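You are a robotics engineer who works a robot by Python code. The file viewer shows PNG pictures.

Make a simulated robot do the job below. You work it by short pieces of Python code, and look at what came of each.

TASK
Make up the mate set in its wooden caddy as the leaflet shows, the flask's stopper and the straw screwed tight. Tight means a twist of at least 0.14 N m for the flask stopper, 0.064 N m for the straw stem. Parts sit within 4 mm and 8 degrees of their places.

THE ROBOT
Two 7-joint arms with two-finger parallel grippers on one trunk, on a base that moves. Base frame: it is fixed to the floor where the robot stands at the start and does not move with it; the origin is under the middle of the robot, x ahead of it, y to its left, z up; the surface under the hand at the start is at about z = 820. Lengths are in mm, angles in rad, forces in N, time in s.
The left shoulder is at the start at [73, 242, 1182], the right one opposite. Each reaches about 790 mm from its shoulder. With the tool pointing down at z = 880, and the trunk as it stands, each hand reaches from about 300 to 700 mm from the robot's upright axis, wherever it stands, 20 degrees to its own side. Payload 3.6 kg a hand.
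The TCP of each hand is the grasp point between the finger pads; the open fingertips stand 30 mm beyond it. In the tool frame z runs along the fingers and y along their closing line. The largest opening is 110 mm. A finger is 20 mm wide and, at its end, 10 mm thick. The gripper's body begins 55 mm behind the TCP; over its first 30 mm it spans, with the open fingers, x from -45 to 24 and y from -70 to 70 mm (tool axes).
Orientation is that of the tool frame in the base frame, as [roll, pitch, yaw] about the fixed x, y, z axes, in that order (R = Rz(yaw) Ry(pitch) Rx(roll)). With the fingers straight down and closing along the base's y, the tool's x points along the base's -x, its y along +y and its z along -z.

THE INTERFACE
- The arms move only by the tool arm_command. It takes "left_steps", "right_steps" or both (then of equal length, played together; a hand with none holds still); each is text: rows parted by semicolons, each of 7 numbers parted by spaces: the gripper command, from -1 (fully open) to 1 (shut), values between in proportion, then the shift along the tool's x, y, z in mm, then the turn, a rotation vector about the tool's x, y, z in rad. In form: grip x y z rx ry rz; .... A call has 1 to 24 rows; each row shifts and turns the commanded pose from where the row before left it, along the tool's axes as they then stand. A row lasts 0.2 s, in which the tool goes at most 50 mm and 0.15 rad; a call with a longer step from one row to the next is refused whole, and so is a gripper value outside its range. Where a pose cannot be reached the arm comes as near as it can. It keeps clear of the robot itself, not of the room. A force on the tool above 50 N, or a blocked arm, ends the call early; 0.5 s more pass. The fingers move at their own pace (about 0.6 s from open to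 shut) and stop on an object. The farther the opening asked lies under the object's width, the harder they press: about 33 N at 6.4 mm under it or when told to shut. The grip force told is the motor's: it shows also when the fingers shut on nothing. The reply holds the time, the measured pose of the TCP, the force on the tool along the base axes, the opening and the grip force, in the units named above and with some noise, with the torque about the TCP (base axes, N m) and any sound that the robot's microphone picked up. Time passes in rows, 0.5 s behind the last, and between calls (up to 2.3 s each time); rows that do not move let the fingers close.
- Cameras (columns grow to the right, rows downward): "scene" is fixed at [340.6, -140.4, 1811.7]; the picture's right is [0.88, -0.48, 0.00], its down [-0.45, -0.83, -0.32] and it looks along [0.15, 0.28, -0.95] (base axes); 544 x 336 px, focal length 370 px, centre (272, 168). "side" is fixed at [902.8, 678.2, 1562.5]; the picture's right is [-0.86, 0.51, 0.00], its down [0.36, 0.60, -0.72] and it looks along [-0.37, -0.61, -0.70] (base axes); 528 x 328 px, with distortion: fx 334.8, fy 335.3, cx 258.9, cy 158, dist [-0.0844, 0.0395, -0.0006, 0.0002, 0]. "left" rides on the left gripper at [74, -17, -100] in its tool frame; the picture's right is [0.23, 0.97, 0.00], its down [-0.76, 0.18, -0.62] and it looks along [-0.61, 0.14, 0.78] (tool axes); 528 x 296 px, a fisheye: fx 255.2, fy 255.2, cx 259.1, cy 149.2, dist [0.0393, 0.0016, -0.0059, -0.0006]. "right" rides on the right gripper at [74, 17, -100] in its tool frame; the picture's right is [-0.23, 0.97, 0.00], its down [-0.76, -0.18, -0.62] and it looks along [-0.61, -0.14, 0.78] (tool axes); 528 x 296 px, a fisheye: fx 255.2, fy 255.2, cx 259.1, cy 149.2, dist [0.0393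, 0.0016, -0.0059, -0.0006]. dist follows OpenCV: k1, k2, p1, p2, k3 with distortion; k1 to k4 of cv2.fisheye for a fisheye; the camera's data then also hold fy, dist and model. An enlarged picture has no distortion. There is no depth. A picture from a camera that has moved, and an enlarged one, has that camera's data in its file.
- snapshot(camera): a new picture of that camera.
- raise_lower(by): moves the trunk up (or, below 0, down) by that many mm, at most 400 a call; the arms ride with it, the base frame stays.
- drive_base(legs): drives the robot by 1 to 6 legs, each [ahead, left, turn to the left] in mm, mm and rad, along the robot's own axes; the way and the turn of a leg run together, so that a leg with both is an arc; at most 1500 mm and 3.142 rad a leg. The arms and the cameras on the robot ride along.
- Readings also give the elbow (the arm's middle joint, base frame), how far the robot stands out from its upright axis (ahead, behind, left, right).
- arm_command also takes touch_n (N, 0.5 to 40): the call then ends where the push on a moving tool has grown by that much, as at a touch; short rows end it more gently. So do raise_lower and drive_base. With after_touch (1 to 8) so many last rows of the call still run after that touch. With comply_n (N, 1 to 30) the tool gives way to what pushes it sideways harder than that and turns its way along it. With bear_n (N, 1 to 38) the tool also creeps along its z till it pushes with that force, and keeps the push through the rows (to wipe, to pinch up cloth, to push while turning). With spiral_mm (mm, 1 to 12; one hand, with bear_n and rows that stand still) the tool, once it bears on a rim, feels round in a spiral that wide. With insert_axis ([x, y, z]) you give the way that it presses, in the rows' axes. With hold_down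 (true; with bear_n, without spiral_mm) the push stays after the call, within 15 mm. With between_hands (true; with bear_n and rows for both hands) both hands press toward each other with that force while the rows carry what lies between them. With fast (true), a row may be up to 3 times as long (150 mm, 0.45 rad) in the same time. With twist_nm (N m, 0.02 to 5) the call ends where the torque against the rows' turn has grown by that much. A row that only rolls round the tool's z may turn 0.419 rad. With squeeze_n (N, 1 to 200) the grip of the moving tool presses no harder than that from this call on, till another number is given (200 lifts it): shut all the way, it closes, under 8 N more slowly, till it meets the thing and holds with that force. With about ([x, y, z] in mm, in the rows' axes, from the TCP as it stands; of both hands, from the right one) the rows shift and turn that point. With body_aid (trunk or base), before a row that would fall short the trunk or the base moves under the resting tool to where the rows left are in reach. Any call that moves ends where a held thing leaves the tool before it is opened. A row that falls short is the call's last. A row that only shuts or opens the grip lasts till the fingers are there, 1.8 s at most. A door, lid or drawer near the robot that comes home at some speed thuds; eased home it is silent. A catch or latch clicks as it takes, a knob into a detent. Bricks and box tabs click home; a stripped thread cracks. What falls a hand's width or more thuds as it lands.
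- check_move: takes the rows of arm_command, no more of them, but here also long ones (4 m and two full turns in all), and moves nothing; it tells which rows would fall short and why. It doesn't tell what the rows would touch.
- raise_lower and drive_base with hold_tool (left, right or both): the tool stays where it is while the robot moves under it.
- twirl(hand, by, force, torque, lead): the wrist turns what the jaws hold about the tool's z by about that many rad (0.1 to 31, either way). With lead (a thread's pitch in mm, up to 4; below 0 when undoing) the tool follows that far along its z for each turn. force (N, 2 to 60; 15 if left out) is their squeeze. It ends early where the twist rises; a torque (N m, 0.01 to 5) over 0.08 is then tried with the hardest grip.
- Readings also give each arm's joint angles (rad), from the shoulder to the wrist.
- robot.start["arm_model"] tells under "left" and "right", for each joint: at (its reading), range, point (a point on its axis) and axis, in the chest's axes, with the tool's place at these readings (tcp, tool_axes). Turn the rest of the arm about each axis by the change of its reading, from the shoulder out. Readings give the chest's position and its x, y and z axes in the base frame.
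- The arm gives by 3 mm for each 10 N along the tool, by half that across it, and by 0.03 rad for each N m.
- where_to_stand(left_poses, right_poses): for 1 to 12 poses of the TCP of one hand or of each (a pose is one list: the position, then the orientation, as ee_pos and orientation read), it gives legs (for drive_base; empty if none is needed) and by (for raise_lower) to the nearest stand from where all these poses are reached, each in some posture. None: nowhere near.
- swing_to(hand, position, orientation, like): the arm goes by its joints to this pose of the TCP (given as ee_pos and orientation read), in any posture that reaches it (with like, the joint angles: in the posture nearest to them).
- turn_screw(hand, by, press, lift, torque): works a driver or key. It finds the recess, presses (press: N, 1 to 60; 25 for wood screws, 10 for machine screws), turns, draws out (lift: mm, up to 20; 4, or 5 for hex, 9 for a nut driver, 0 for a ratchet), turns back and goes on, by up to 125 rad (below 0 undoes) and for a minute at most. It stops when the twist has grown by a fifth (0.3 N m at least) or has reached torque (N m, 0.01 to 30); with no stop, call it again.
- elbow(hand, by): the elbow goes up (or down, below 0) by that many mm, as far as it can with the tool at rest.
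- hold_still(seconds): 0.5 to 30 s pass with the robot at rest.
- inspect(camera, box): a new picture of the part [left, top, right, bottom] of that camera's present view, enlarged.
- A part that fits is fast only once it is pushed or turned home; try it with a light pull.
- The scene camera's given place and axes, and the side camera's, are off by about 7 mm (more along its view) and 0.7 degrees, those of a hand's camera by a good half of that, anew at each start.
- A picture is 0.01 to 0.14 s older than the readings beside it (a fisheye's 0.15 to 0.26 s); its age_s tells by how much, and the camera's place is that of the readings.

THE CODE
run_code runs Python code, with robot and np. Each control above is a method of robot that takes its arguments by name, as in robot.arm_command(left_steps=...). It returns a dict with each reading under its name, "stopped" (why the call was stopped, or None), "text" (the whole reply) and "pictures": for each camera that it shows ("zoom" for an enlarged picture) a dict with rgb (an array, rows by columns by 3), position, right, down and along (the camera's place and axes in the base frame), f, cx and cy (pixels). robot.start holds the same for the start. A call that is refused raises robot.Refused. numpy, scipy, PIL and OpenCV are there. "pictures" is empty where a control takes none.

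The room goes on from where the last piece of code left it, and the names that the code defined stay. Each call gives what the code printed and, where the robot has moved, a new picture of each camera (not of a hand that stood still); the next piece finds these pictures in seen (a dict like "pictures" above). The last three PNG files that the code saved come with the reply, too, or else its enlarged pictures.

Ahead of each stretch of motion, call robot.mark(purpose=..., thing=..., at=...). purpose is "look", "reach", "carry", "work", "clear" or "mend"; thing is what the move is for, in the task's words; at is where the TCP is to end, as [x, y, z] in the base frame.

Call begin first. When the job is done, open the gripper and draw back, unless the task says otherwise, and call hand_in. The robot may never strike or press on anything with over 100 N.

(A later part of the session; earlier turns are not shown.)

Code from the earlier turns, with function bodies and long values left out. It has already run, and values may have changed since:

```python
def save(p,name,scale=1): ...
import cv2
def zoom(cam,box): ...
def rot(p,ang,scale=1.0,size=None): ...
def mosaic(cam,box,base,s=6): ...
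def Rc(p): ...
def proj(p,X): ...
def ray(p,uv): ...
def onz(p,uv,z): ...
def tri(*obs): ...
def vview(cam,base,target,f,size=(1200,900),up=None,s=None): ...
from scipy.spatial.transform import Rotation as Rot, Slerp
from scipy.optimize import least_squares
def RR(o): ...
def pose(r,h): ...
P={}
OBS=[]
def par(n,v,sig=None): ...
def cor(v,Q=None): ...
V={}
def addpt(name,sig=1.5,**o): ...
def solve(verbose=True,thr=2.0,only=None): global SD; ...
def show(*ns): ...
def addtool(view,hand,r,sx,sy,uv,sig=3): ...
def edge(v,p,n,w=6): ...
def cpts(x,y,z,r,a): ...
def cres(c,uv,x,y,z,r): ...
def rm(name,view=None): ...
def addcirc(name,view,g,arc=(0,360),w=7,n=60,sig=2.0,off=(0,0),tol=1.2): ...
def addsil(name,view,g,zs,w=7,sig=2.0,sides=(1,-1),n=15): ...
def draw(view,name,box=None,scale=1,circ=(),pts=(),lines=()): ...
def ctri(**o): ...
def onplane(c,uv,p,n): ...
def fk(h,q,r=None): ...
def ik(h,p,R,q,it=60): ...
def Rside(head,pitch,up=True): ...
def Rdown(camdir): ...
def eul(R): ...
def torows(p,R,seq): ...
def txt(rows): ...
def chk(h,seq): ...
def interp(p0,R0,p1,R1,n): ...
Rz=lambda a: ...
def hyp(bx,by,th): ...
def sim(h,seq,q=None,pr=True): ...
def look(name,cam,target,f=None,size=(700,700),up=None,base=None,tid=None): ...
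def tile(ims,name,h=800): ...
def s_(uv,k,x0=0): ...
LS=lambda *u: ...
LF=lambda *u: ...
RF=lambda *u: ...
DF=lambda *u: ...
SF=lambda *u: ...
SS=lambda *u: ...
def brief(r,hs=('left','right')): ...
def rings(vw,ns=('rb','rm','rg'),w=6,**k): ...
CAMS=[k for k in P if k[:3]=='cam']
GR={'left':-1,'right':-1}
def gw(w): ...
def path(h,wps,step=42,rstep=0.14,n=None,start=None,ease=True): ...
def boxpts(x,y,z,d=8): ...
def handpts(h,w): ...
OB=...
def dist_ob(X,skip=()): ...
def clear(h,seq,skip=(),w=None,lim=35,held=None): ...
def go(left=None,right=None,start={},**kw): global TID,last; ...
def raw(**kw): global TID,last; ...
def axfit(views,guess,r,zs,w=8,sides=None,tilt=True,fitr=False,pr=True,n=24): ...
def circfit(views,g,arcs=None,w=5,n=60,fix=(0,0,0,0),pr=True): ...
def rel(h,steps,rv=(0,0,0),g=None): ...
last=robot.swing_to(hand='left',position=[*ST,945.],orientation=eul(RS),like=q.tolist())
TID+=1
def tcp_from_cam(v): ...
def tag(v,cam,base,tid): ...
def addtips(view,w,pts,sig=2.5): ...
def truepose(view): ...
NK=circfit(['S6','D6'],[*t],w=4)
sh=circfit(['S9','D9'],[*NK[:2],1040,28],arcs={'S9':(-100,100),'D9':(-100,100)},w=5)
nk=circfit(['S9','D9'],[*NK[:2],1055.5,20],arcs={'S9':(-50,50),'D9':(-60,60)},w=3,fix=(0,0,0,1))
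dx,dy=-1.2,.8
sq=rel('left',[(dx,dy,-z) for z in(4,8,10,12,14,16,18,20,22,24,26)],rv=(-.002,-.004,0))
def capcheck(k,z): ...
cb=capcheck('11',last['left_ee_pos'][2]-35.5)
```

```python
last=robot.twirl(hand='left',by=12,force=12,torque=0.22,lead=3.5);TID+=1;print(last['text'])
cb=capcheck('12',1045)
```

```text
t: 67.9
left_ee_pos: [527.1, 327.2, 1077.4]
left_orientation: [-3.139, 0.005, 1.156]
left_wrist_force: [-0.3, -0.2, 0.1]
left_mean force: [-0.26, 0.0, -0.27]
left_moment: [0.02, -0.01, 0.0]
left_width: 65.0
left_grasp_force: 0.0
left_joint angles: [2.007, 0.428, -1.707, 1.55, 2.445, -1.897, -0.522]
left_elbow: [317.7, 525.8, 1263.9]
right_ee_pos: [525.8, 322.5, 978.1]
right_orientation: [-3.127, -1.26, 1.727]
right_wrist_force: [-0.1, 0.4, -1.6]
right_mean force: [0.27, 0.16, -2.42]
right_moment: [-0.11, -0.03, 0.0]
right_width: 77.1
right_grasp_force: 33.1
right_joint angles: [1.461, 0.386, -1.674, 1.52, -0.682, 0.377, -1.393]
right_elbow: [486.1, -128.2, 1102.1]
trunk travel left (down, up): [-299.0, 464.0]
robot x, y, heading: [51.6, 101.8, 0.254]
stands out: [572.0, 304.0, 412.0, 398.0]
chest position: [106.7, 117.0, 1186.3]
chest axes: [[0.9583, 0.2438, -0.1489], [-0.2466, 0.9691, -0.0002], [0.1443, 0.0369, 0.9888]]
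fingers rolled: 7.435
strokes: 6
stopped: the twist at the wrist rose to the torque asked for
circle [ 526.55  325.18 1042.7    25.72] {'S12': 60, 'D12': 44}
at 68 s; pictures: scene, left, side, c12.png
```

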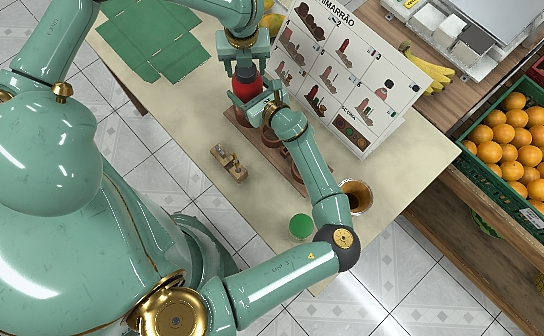

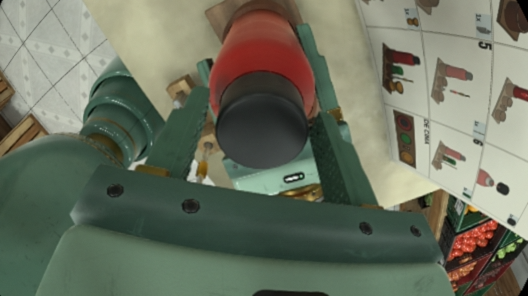

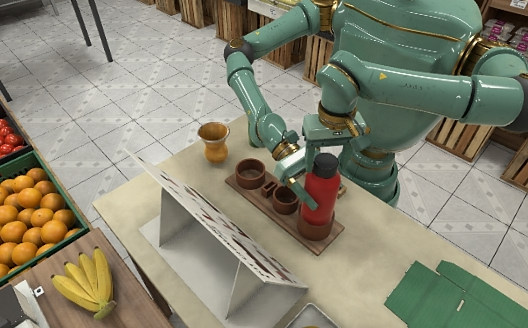

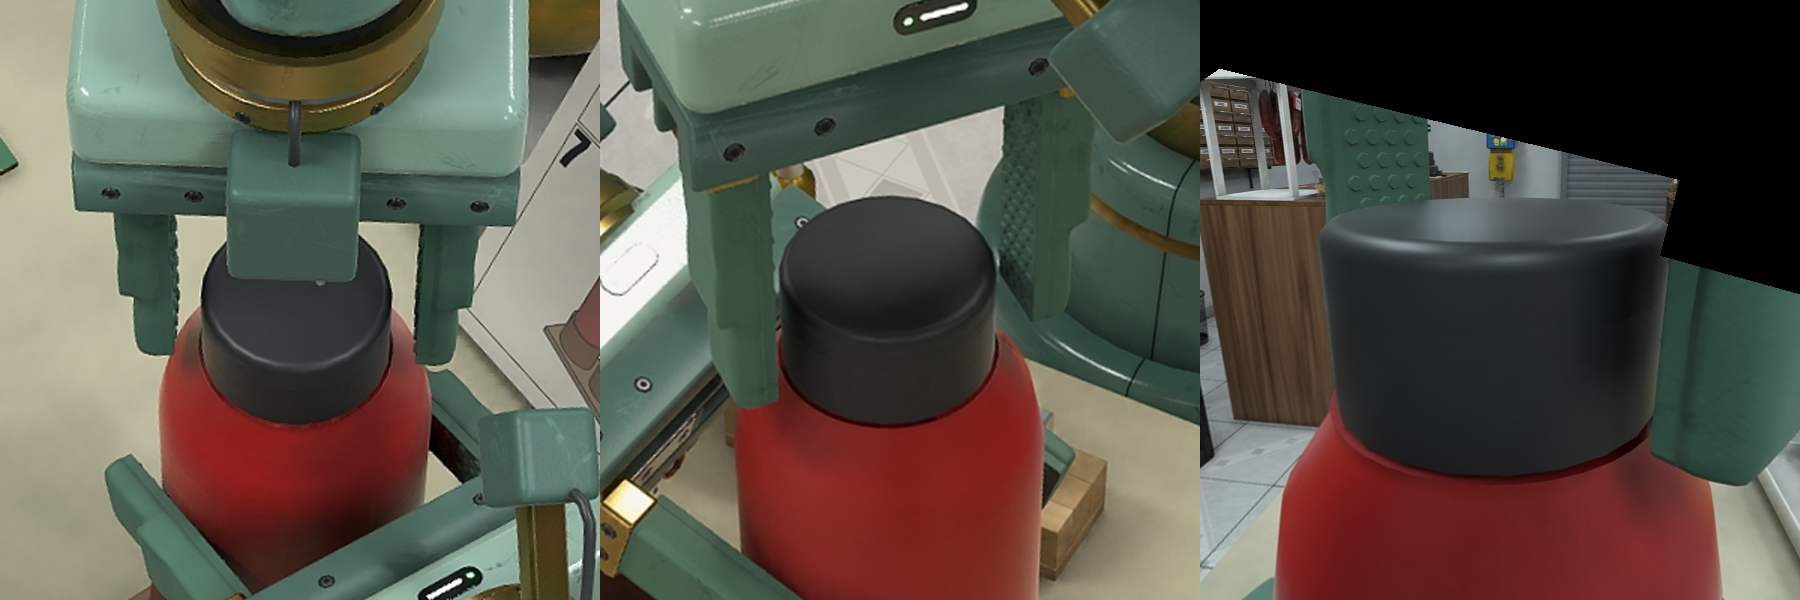

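```python
GR['left']=gw(65);OB.pop('rcam',None);OB['flask']=(527,326.5,1040,39);OB['cap']=(527,326,1072,27)
FP=P['filtop'][:2].copy();print(P['filtop'],P['stemtop'])
stR=(np.array([526.3,322.8,977.8]),pose(last,'right')[1]);RFi=Rdown(104)
sqR=[(gw(100),*stR)]*2;g0=GR['right'];GR['right']=gw(100)
sqR+=path('right',[(gw(100),[541,240,1003],Rside(100,22)),(gw(70),[500,222,1035],Rside(102,55)),(gw(34),[425,250,1010],Rside(104,84)),(gw(28),[*FP,960],RFi),(gw(28),[*FP,925],RFi)],start=stR,step=32,rstep=.13,n=18)
GR['right']=g0
pL,RL=pose(last,'left')
sqL=path('left',[(gw(65),pL+[0,0,42],RL),(gw(65),[470,385,1135],Rdown(100)),(gw(65),[321,465,1100],Rdown(190))],n=20,step=32,rstep=.14)
clear('right',sqR);clear('left',sqL)
print(robot.check_move(left_steps=txt(torows(pL,RL,sqL)),right_steps=txt(torows(*stR,sqR)))['text'])
from scipy.spatial import cKDTree
def hh(a,b):
    A=np.vstack(list(handpts('left',(1-a[0])*55).values()))@a[2].T+a[1];B=np.vstack(list(handpts('right',(1-b[0])*55).values()))@b[2].T+b[1]
    return round(float(cKDTree(A).query(B)[0].min()))
print([hh(a,b) for a,b in zip(sqL,sqR)]);print(max(np.linalg.norm(r[4:]) for r in torows(pL,RL,sqL)),max(np.linalg.norm(r[4:]) for r in torows(*stR,sqR)))
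```

```text
[395.43 251.93 886.75] [413.7  177.27 990.99]
right 20 rows; near: {('finger', 'flask'): (9.3, 0), ('finger', 'cap'): (21.4, 0), ('body', 'flask'): (9.6, 0), ('body', 'cap'): (21.2, 1), ('body', 'stem'): (23.5, 19), ('finger', 'filter'): (8.0, 19)} q [ 2.35 -0.34 -2.38  1.77 -0.99  0.73 -0.34] 0.0
left 20 rows; near: {('finger', 'flask'): (12.0, 0), ('finger', 'cap'): (5.0, 0)} q [ 2.76  1.11 -2.35  2.31  2.55 -1.76  1.47] 0.0
every row is in reach
[23, 26, 47, 89, 129, 149, 158, 157, 154, 147, 140, 131, 119, 103, 83, 67, 70, 67, 78, 83]
0.12433294267703293 0.10751875721149623
at 68 s; pictures: scene, side
```

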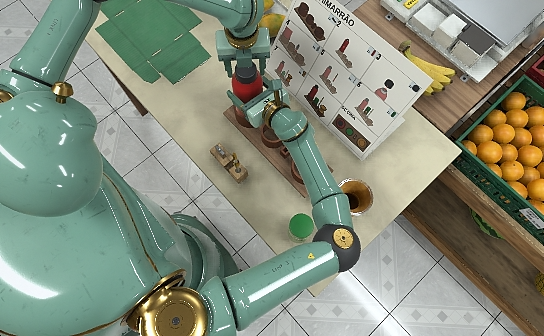

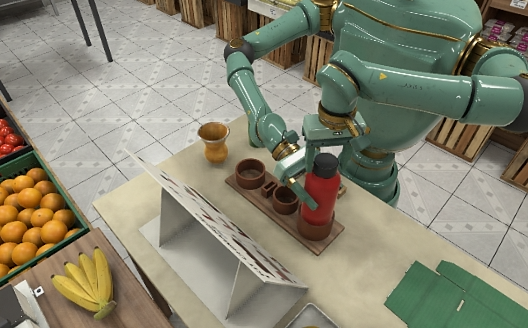

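```python
sqL=path('left',[(gw(65),pL+[0,0,42],RL),(gw(65),[470,395,1135],Rdown(100)),(gw(65),[321,478,1100],Rdown(190))],n=20,step=32,rstep=.14)
robot.mark(purpose='reach',thing="straw's filter",at=[*FP,889])
go(left=sqL,right=sqR,start={'right':stR})
look('R13','right',[*FP,870],f=1500,size=(800,800));look('D13','side',[*FP,880],size=(400,400));look('L13','left',[*FP,880],size=(600,600))
fb=np.array([P[k] for k in('fbFL','fbFR','fbNR','fbNL','fbFL')])
tile([draw(k,None,lines=[fb],pts=[P['filtop']]) for k in('R13','D13','L13')],'a13.png',700)
```

```text
left err [-0.8 -1.2 -0.7] [-0.99 -9.31 -0.95]
right err [-0.53 -1.23  0.6 ] [ 2.57 -2.03  4.85]
t 72.7 stopped: None
  left [320.2, 476.8, 1099.3] [-3.139, 0.009, -2.968] F [-0.2, -0.7, 0.3] M [-0.03, 0.06, 0.0] w 65.0 g 0.0 
   q [2.559, 1.216, -2.103, 2.297, 2.571, -1.937, 1.564] el [93.4, 653.4, 1272.7]
  right [394.9, 250.7, 925.6] [3.139, -0.002, 1.82] F [0.0, 0.5, 0.2] M [-0.03, 0.02, -0.01] w 28.0 g 0.0 
   q [2.208, -0.202, -2.244, 1.772, -1.34, 0.92, -0.209] el [430.3, 36.4, 1307.9]
   left joints allow a turn about the tool's z of [5.061, -1.571]
   right joints allow a turn about the tool's z of [3.491, -2.793]
at 73 s; pictures: scene, right, left, side
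```

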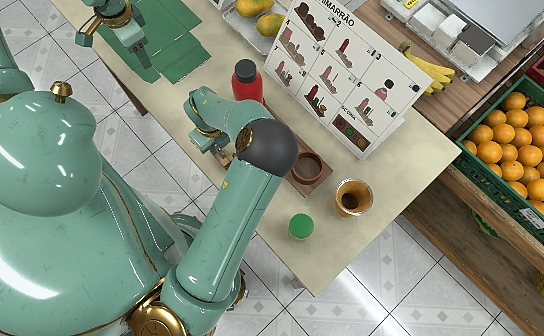

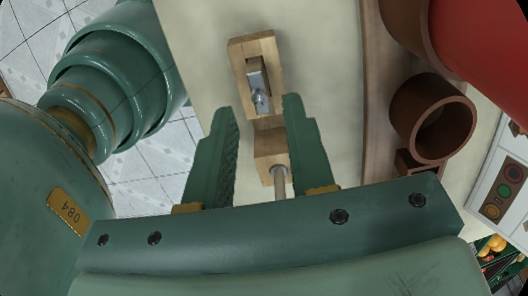

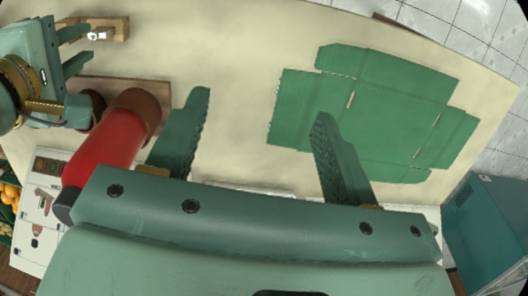

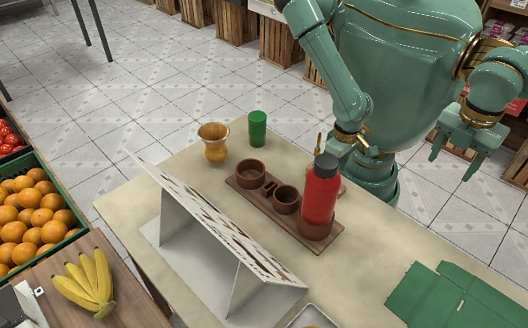

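View /workdir/runs/start0/a13.png

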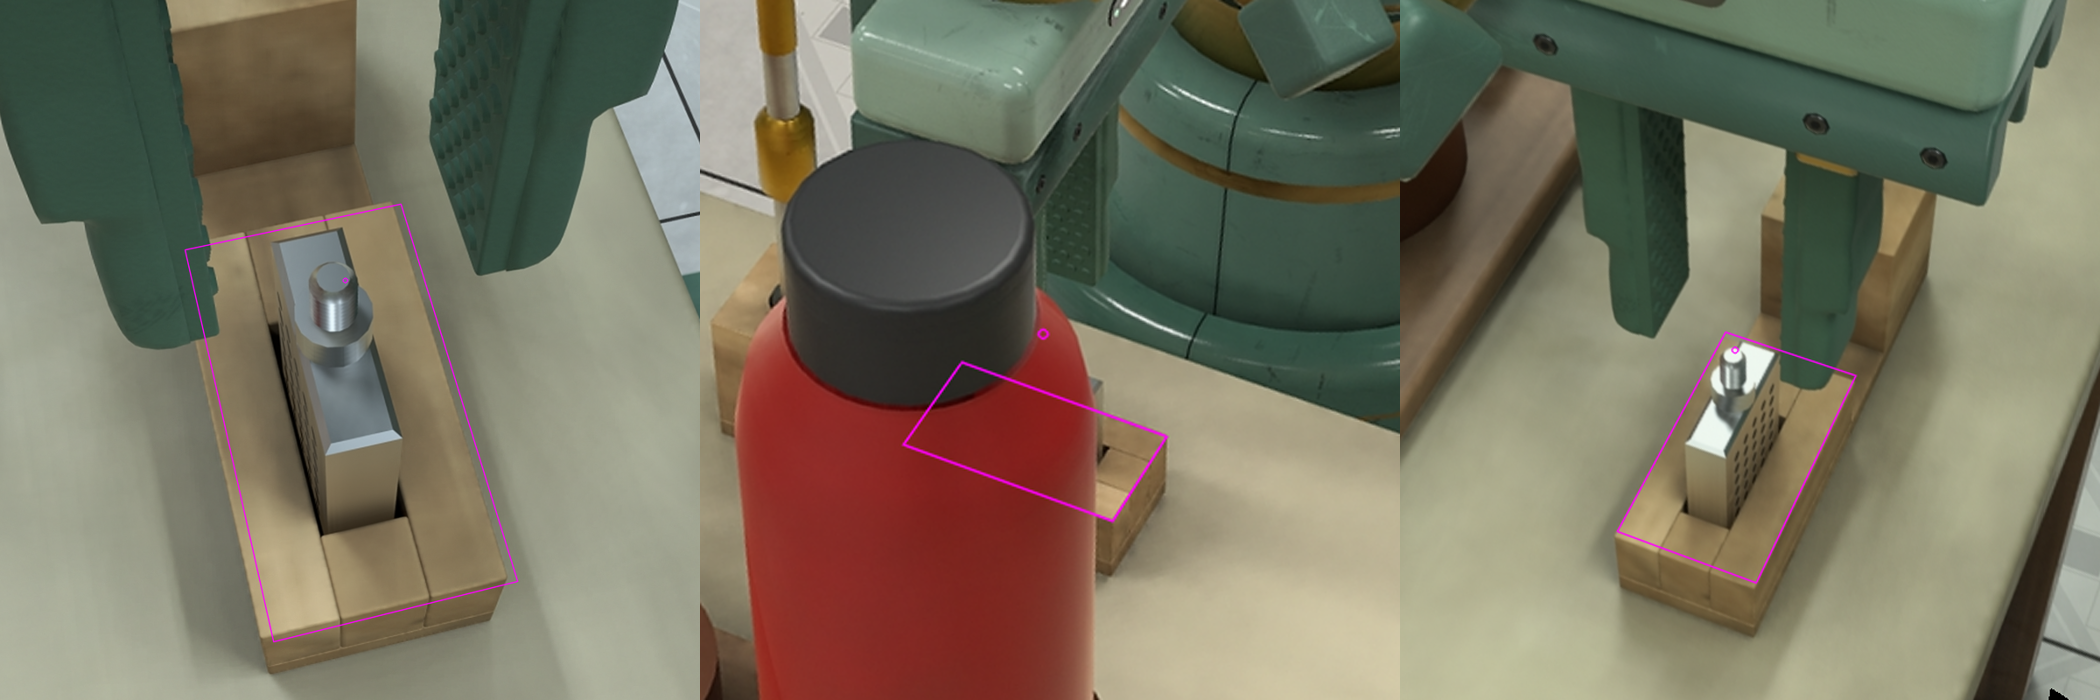

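```python
look('R13b','right',[552,230,877],f=900,size=(700,700),base=seen['right'])
rings('R13b',('rm',),w=8)
save(V['R13'],'R13.png',1.5);save(V['L13'],'L13.png',2)
```

```text
rmo R13b 58 [552.4 229.7 876.8  35.1]
rmi R13b 60 [552.5 229.6 876.8  30. ]
at 73 s; pictures: R13.png, L13.png
```

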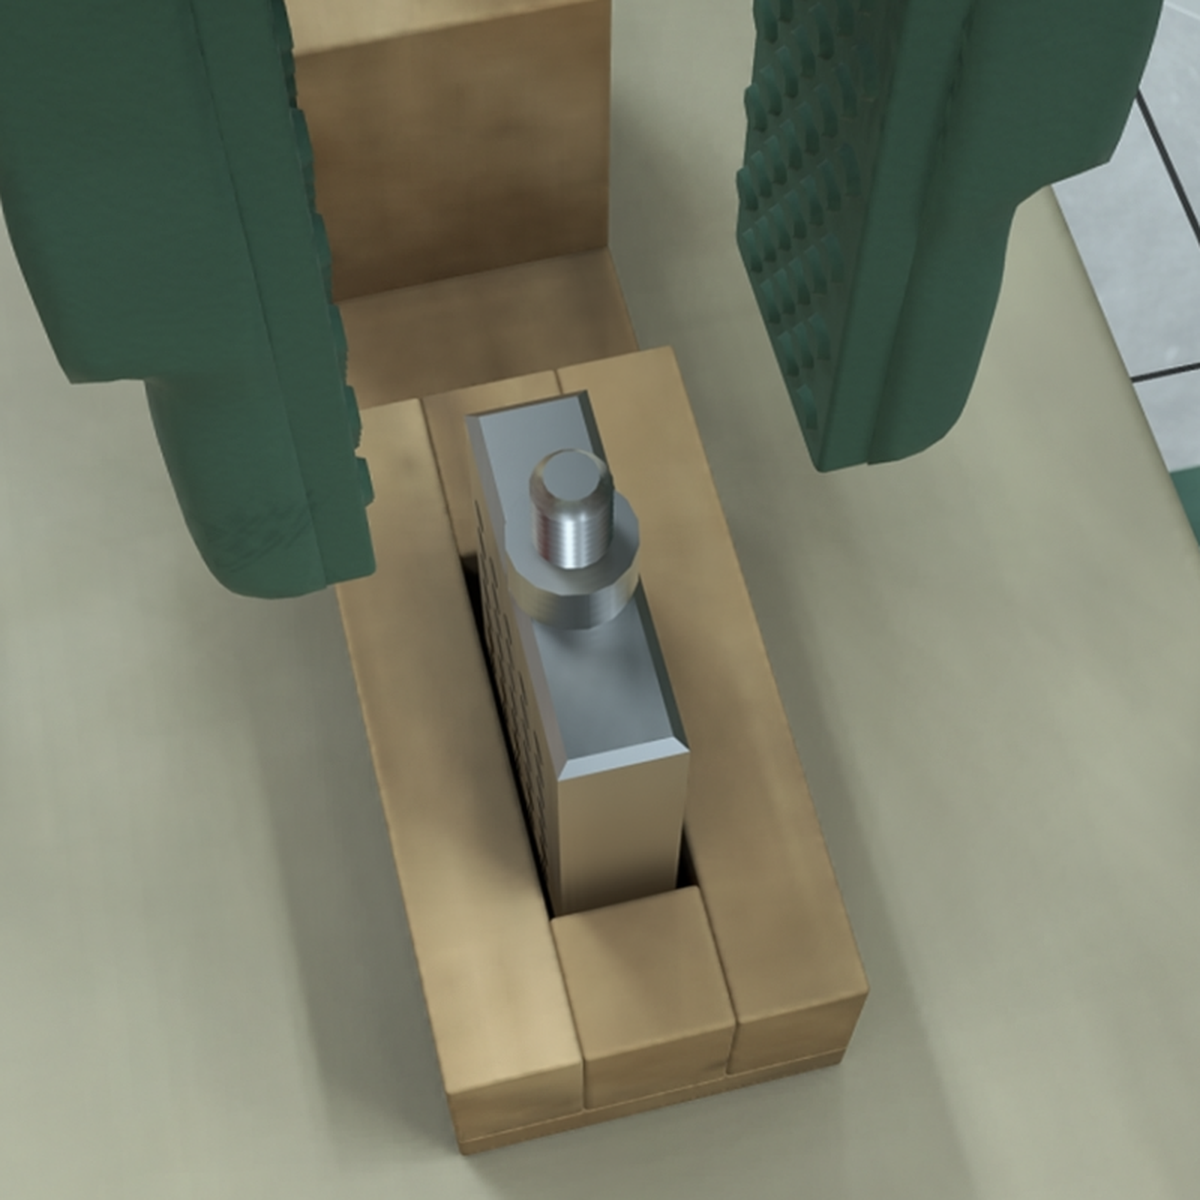

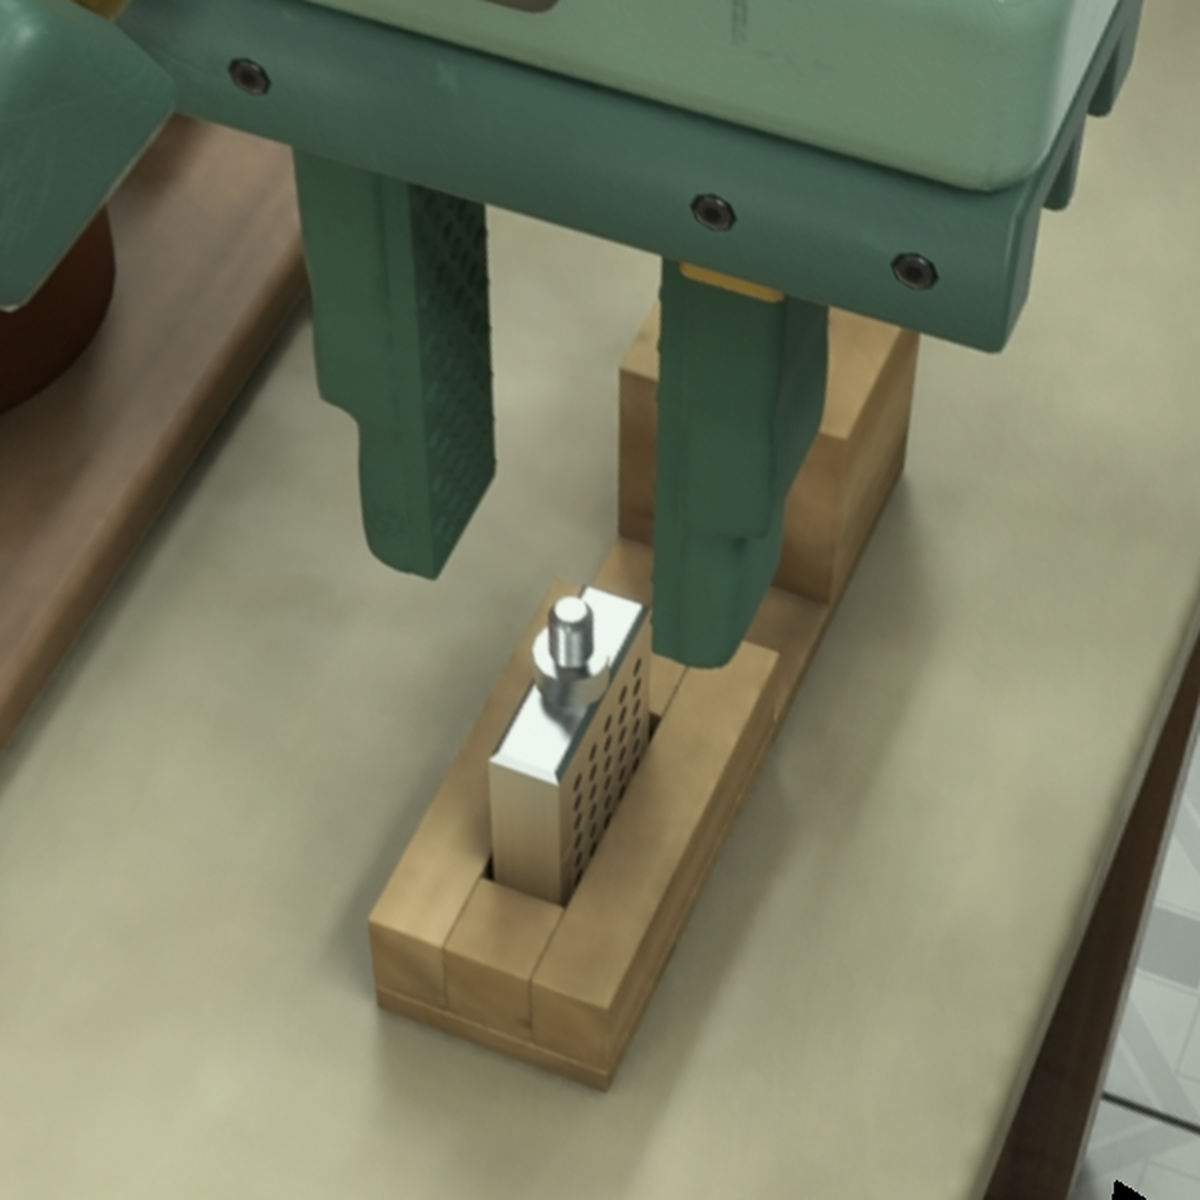

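```python
A=lambda *u:s_(u,1.5);B=lambda *u:s_(u,2)
addpt('filtop',1,R13=A(572,476),L13=B(572,611))
addpt('fbFL',1.5,R13=A(445,1094),L13=B(368,917));addpt('fbNL',1.5,R13=A(869,988),L13=B(610,1007));addpt('fbNR',1.5,R13=A(670,345),L13=B(779,653))
addtips('R13',28.0,{(1,1):A(376,572),(1,-1):A(818,473),(-1,-1):A(737,238)},sig=3)
def xtip(viewseen,viewown,w,sx,sy,uv,sig=1.5):
    v=V[viewown];p,R=tcp_from_cam(v)
    def fn(Q,c):
        e=Q[v['tid']];Rw=cv2.Rodrigues(v['B'].T@e[3:]*1e-3)[0];X=p+R@np.array([sx*Q['tip'][0],sy*(w/2+Q['tip'][2]),Q['tip'][1]])
        return (proj(c,v['position']+v['B'].T@e[:3]+Rw@(X-v['position']))[0]-uv)/sig
    OBS.append(dict(name='xtip',view=viewseen,fn=fn))
xtip('L13','R13',28,1,1,B(435,579));xtip('L13','R13',28,-1,1,B(496,468));xtip('L13','R13',28,1,-1,B(652,652))
solve();show('filtop','stemtop','rm','tip',*CAMS,V['R13']['tid'],V['L13']['tid'])
p,R=truepose('R13');print(p,eul(R),R.T@(P['filtop']-p))
c=cor(V['R13']);fc=np.array([onz(c,A(*u),P['filtop'][2]-15.7) for u in[(557,780),(690,751),(587,390),(467,415)]]);print(fc,fc.mean(0),np.linalg.norm(fc-np.roll(fc,1,0),axis=1))
d=fc[0]+fc[1]-fc[2]-fc[3];print(np.degrees(np.arctan2(d[1],d[0])),np.degrees(eul(R)[2]))
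print('holder foot z',onplane(c,A(463,1156),P['fbFL'],np.array([-.24,.97,0])),onplane(c,A(461,1141),P['fbFL'],np.array([-.24,.97,0])))
```

```text
cost 73.0 n 2683
filtop [395.62 251.86 886.52] +- [0.37 0.36 0.79]
stemtop [413.82 177.18 990.84] +- [0.43 0.46 0.83]
rm [552.37 230.12 876.63  35.2   30.03] +- [0.39 0.36 0.77 0.06 0.06]
tip [ 9.66 29.62  0.92] +- [0.1  0.67 0.15]
cam_scene [-2.22 -1.23 -6.88 -0.64  5.82 -2.77] +- [1.49 1.41 1.3  1.35 1.44 1.25]
cam_side [-0.17  3.09 -2.8   3.6   1.39  1.17] +- [1.3  1.57 1.09 1.56 1.39 1.07]
cam_left [-1.84  0.44 -5.07  0.51 -1.49 -1.86] +- [0.29 0.51 0.71 1.68 1.48 1.27]
cam_right [-0.07 -1.91 -0.99 -5.88 -2.74  0.09] +- [0.22 0.48 0.68 1.37 1.18 1.18]
n_right_14 [-1.13 -0.11 -1.05  0.57 -0.36 -0.67] +- [0.39 0.47 0.45 1.33 1.26 1.12]
n_left_14 [-0.46  0.4  -0.35  0.01 -0.58 -0.66] +- [0.64 0.6  0.68 1.33 1.3  1.36]
[396.19 251.13 925.72] [3.1393316349952833, -0.001279663300041367, 1.8212314036306376] [ 0.79 -0.45 39.2 ]
[[396.84 268.68 870.82]
 [387.   266.39 870.82]
 [394.63 235.26 870.82]
 [404.19 237.57 870.82]] [395.67 251.98 870.82] [31.96 10.1  32.05  9.83]
103.53692019138686 104.34887294472244
holder foot z [406.08 285.14 818.84] [405.94 285.11 824.93]
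at 73 s; pictures: none, as the robot has not moved
```

```python
g=gw(20)
raw(right_steps=f'{gw(24)} 0.8 -0.45 16 0 0 0.009; {g} 0 0 14 0 0 0; {g} 0 0 6.5 0 0 0; {g} 0 0 0 0 0 0; 1 0 0 0 0 0 0',squeeze_n=22)
look('R14','right',[*FP,860],f=1500,size=(800,800));look('L14','left',[*FP,870],size=(600,600))
tile([draw(k,None,lines=[fb],pts=[P['filtop']]) for k in('R14','L14')],'a14.png',800)
```

```text
t 74.3 stopped: None
  right [395.1, 251.5, 888.8] [3.141, 0.0, 1.806] F [0.2, 0.0, 1.0] M [-0.04, 0.04, -0.02] w 9.2 g 19.8 
   q [2.049, -0.178, -2.22, 1.733, -1.545, 0.991, -0.131] el [448.0, 35.2, 1264.6]
   left_mean force [-0.16, -0.1, -0.14]
   right_mean force [0.0, -0.12, 0.11]
   right joints allow a turn about the tool's z of [3.142, -2.793]
at 74 s; pictures: scene, right, side, a14.png
```

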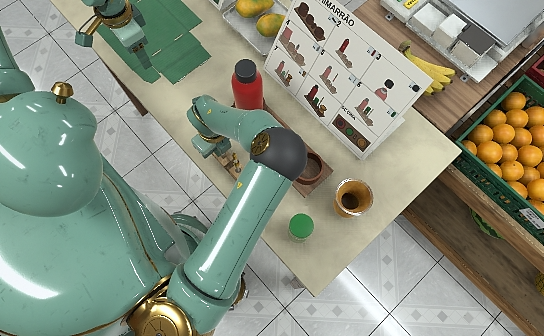

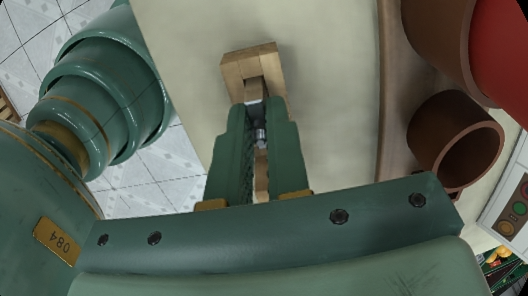

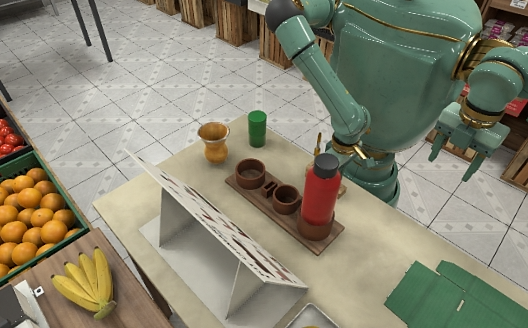

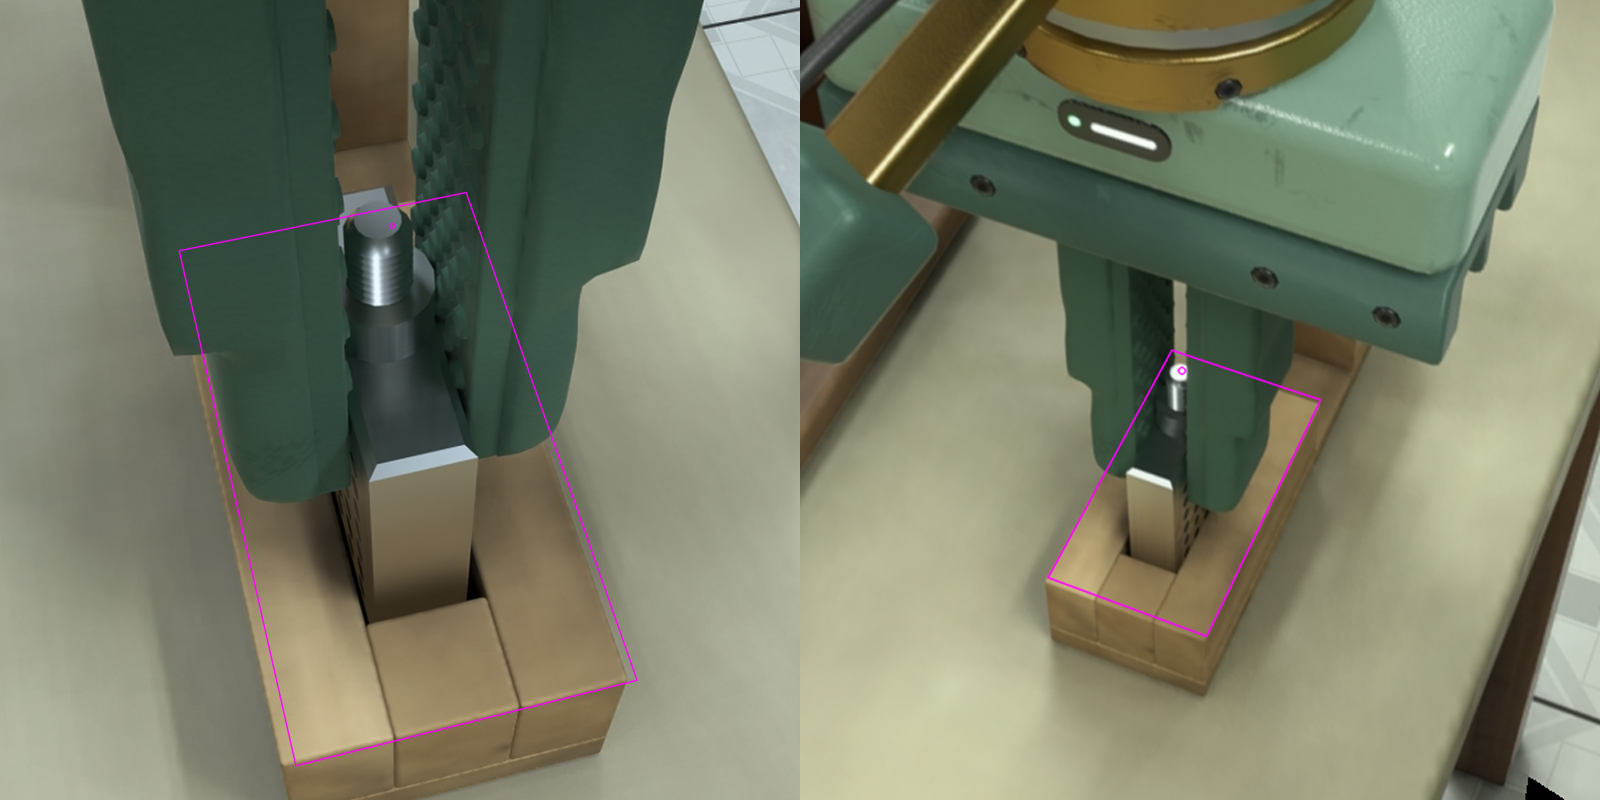

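```python
SLc=np.array([P[k] for k in('slFL','slFR','slNR','slNL')]);SL=SLc.mean(0);d=P['rb'][:2]-P['rg'][:2];ca=np.degrees(np.arctan2(d[1],d[0]));print(SL,ca)
st0=(np.r_[P['filtop'][:2],889.0],Rdown(103.6));RSl=Rdown(ca+90)
HSl=np.r_[SL[:2],SL[2]+63.7+6]
sq=path('right',[(1,st0[0]+[0,0,30],st0[1])],start=st0,step=15)
sq+=path('right',[(1,[425,250,972],Rdown(120)),(1,[505,205,985],Rdown(160)),(1,HSl+[-8,4,22],Rdown(ca+86)),(1,HSl,RSl)],start=sq[-1][1:],step=30)
OB.pop('filter');heldFi=boxpts((-16,16),(-5,5),(20,64))
clear('right',sq,w=10,held=heldFi)
r=robot.check_move(right_steps=txt(torows(*st0,sq)));print(r['text'])
```

```text
[566.75 170.89 863.67] 103.70032633862932
right 17 rows; near: {('body', 'stem'): (21.7, 4), ('wrist', 'stem'): (33.4, 0), ('held', 'table'): (7.5, 0), ('held', 'sblock'): (34.2, 4), ('body', 'flask'): (13.6, 9), ('body', 'cap'): (25.2, 9), ('held', 'rm'): (19.7, 16), ('held', 'rg'): (27.1, 16), ('finger', 'rm'): (29.5, 16), ('finger', 'rg'): (35.0, 16)} q [ 2.03  0.18 -2.23  1.5  -1.49  1.21 -2.37] 0.0
every row is in reach
at 74 s; pictures: scene, side
```

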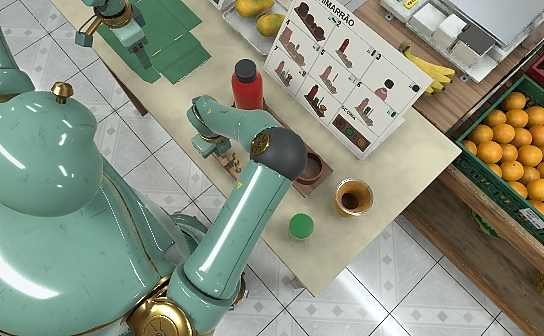

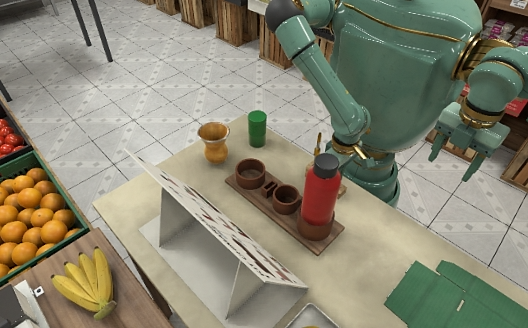

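```python
sq=path('right',[(1,st0[0]+[0,0,30],st0[1])],start=st0,step=15)
sq+=path('right',[(1,[415,248,972],Rdown(114)),(1,[478,198,990],Rdown(145)),(1,HSl+[-12,0,25],Rdown(ca+84)),(1,HSl,RSl)],start=sq[-1][1:],step=30)
clear('right',sq,w=10,held=heldFi)
def minclear(h,sq,w,obs):
    X=np.vstack(list(handpts(h,w).values()));return min(min(dist_ob(X@R.T+p)[o] for o in obs) for g,p,R in sq)
m=minclear('right',sq,10,('flask','cap','stem'));print(m);assert m>20
robot.mark(purpose='carry',thing="straw's filter",at=[*SL[:2],896])
go(right=sq,start={'right':st0})
def slotlook(k,z=872):
    look('R'+k,'right',[*SL[:2],z],f=1500,size=(600,600));look('L'+k,'left',[*SL[:2],z],size=(240,240));look('D'+k,'side',[*SL[:2],z],size=(200,200));look('S'+k,'scene',[*SL[:2],z],size=(200,200))
    tile([V['R'+k],V['L'+k]],'a%s.png'%k,1000);tile([V['D'+k],V['S'+k]],'b%s.png'%k,1000)
slotlook('15',880)
```

```text
right 18 rows; near: {('body', 'stem'): (22.2, 4), ('wrist', 'stem'): (33.4, 0), ('held', 'table'): (7.5, 0), ('held', 'sblock'): (34.8, 4), ('body', 'flask'): (28.8, 8), ('finger', 'stem'): (24.4, 8), ('held', 'rm'): (20.9, 17), ('held', 'rg'): (27.1, 17), ('finger', 'rm'): (29.5, 17), ('finger', 'rg'): (35.0, 17)} q [ 2.03  0.18 -2.23  1.5  -1.49  1.21 -2.37] 0.0
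22.171376677978184
right err [ 1.35  0.31 -0.87] [ 2.76 -0.35  2.48]
t 78.6 stopped: None
  right [568.1, 171.2, 932.5] [3.139, 0.001, -2.9] F [-0.8, 0.0, -0.7] M [0.01, 0.01, 0.01] w 9.0 g 19.5 
   q [2.026, 0.185, -2.213, 1.499, -1.511, 1.222, -2.365] el [488.2, -70.7, 1259.6]
   right joints allow a turn about the tool's z of [5.411, -0.524]
at 79 s; pictures: scene, right, side, a15.png, b15.png
```

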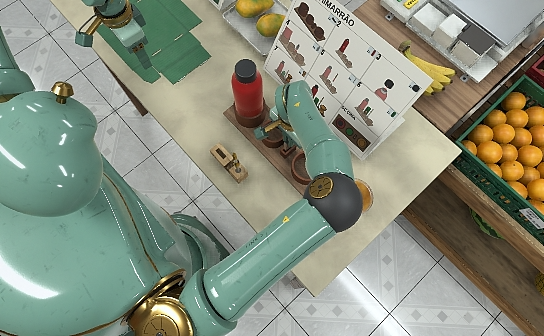

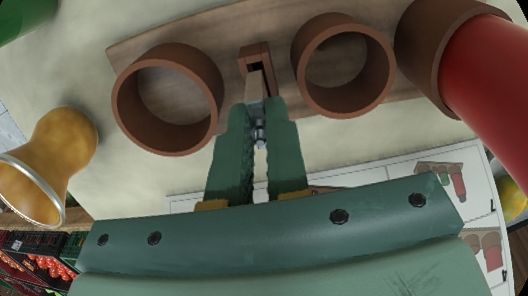

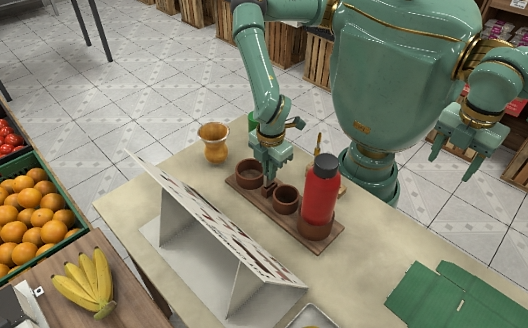

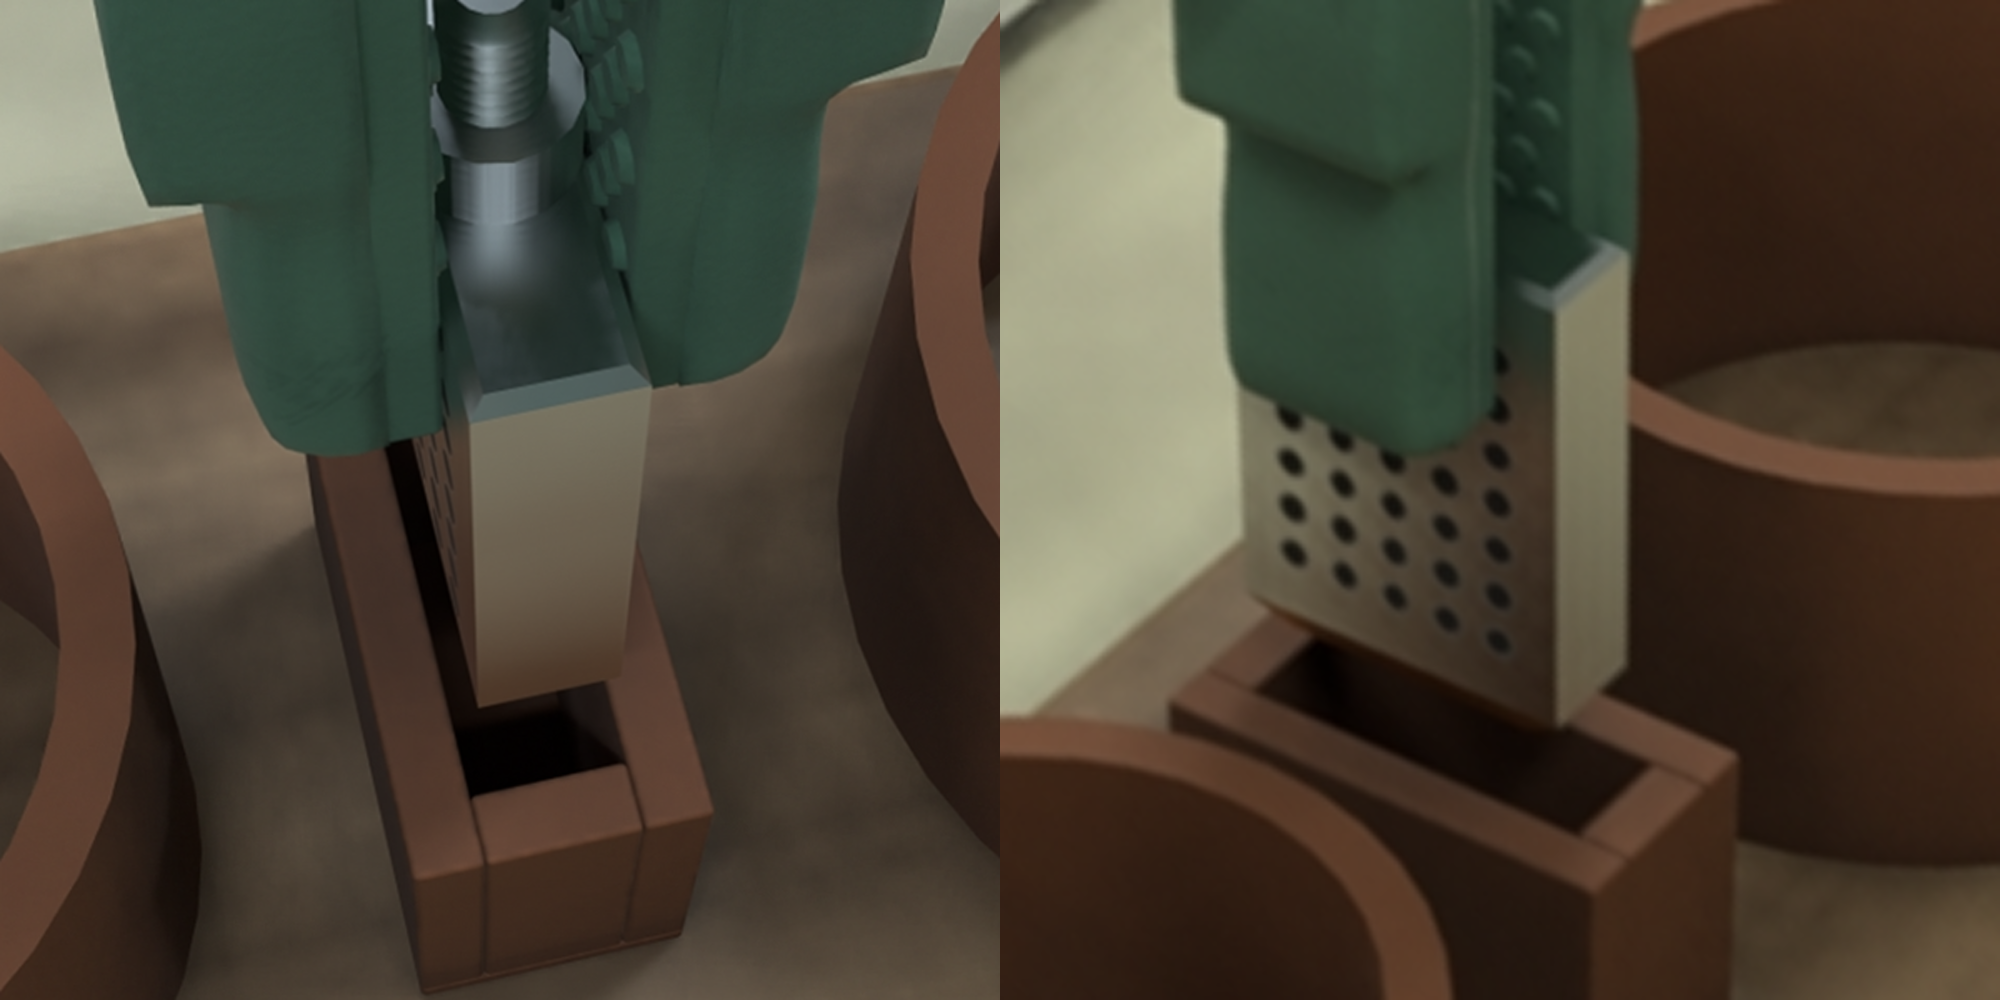

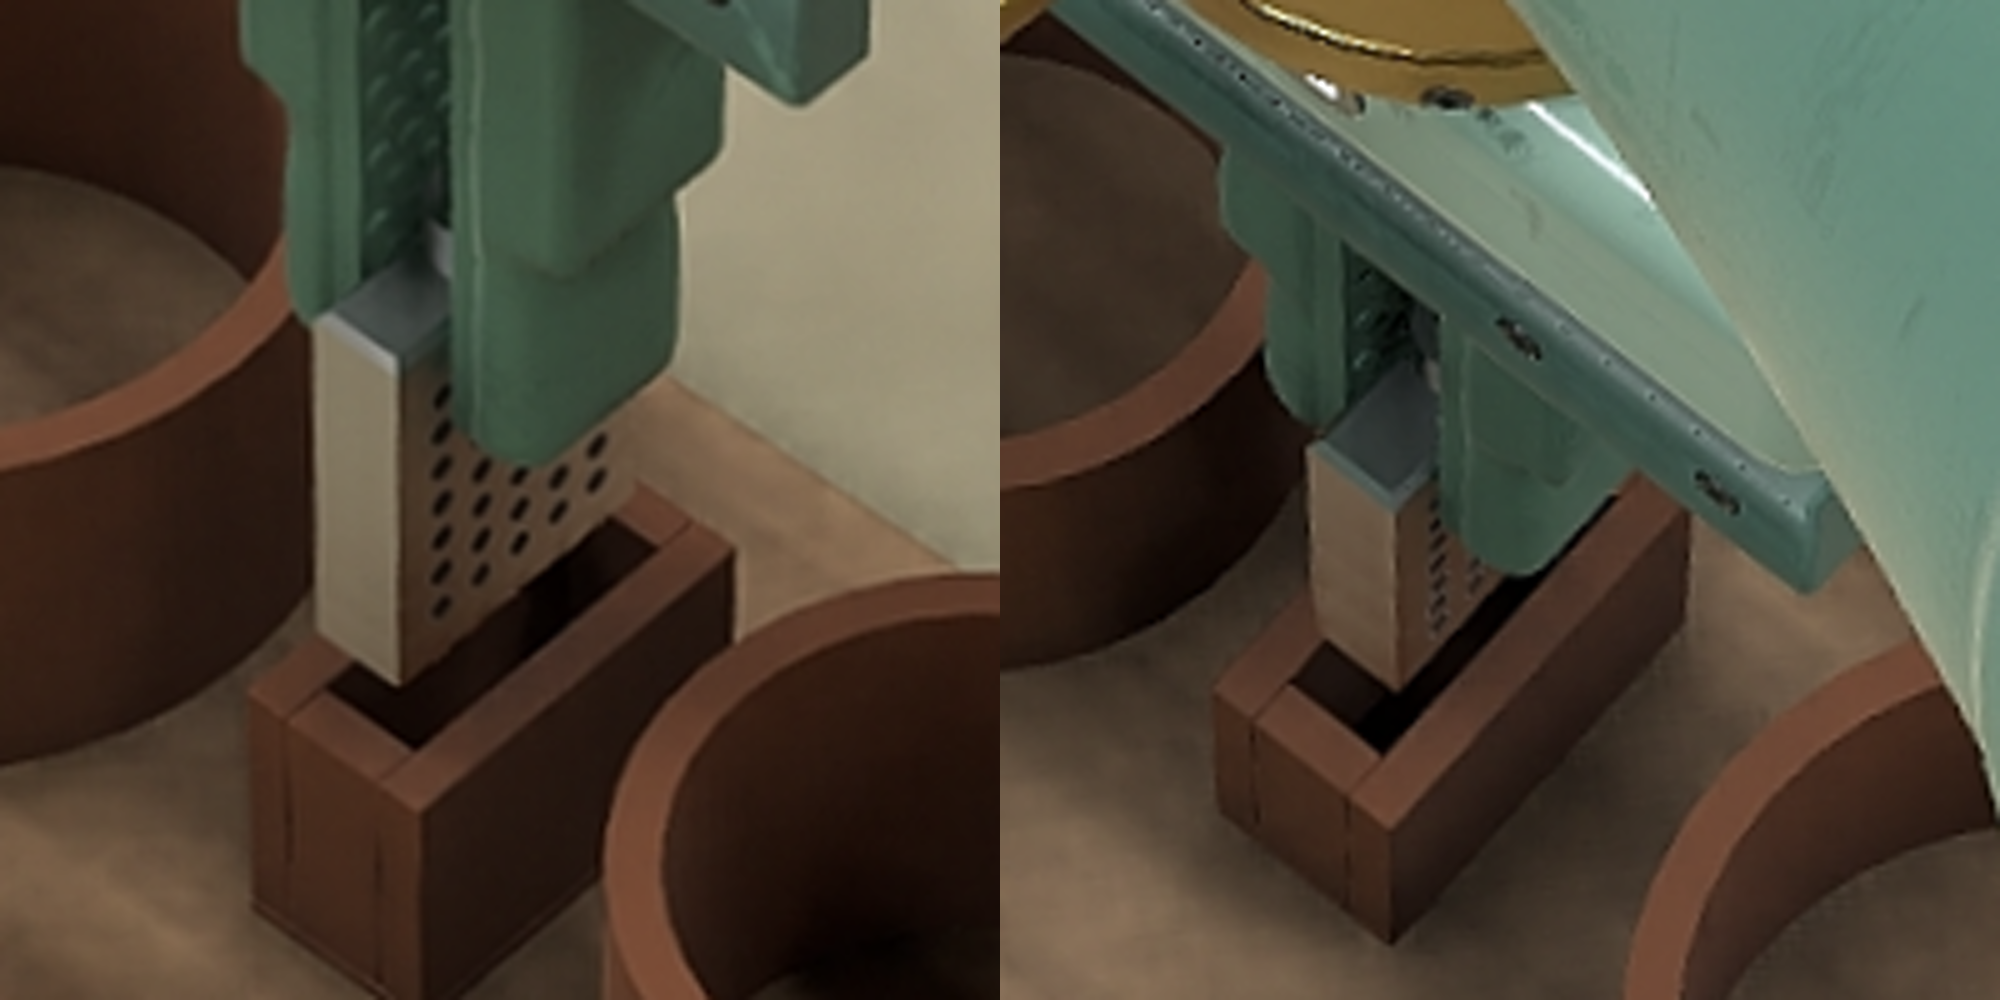

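```python
Uc=Rz(np.radians(ca-90))
fo={'R15':(1000/600,0,{(-1,1,0):(477,707),(-1,-1,0):(620,676),(-1,1,1):(469,422),(-1,-1,1):(652,386)},{(-1,1):(416,880),(-1,-1):(714,811)}),
'L15':(1000/240,1000,{(-1,1,0):(1558,725),(-1,-1,0):(1627,667),(1,1,0):(1249,594),(-1,1,1):(1555,311),(-1,-1,1):(1629,254)},{(1,1):(1168,701),(-1,1):(1594,890),(-1,-1):(1739,758)}),
'D15':(5,0,{(1,1,0):(400,686),(1,-1,0):(316,632),(1,1,1):(399,374),(1,-1,1):(312,323)},{(1,-1):(248,693),(1,1):(420,813),(-1,1):(736,547)}),
'S15':(5,1000,{(-1,-1,0):(1398,691),(-1,1,0):(1318,632),(-1,-1,1):(1394,511),(-1,1,1):(1306,448)},{(-1,1):(1213,689),(-1,-1):(1392,829)})}
def fres(x):
    r=[]
    for i,(k,(sc,x0,fp,sp)) in enumerate(fo.items()):
        c=cor(V[k]);c['position']=c['position']+x[7+3*i:10+3*i];r+=list(x[7+3*i:10+3*i]/1.0)
        for (a,b),uv in sp.items(): r+=list(proj(c,SL+Uc@[a*21.8,b*10.55,0])[0]-s_(uv,sc,x0))
        for (a,b,t),uv in fp.items(): r+=list(proj(c,SL+Uc@(x[:3]+Rot.from_rotvec(x[3:6]*1e-3).apply([a*16,b*5,t*x[6]])))[0]-s_(uv,sc,x0))
    return np.array(r)
s=least_squares(fres,np.r_[0,0,7,0,0,0,44,np.zeros(12)]);print(s.x,np.abs(s.fun).max(),s.fun.std())
```

```text
[ 2.03 -0.39  9.6  -5.58 -1.16  2.39 41.75 -0.66  0.27 -0.85  0.59 -1.11  1.09  0.45 -0.49  0.16  0.67 -0.03  0.05] 1.8918189075014595 0.6800732588750595
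at 79 s; pictures: none, as the robot has not moved
```

```python
d=Uc@[-2.0,.3,0]
sq=rel('right',[(d[0],d[1],-z) for z in(1.5,3.5,6,9,12,17,22,27,32,35,37,39,41)])
go(right=sq,touch_n=4)
slotlook('16',872)
```

```text
right err [-2.29 -0.52  6.2 ] [-2.42  1.47 -4.  ]
t 81.8 stopped: stopped in row 13 (right hand): the force on the tool changed by as much as was asked; the commanded pose now lies on the row's line, as far along as the tool got
  right [563.8, 170.5, 897.7] [3.141, -0.001, -2.904] F [-0.9, -0.7, 1.7] M [0.02, 0.04, 0.0] w 9.0 g 20.0 
   q [1.96, 0.161, -2.255, 1.475, -1.525, 1.143, -2.323] el [491.2, -65.3, 1239.4]
   right joints allow a turn about the tool's z of [5.411, -0.524]
   stopped in row 13 (right hand) the force on the tool changed by as much as was asked; the commanded pose now lies on the row's line, as far along as the tool got
at 82 s; pictures: scene, right, side, a16.png, b16.png
```

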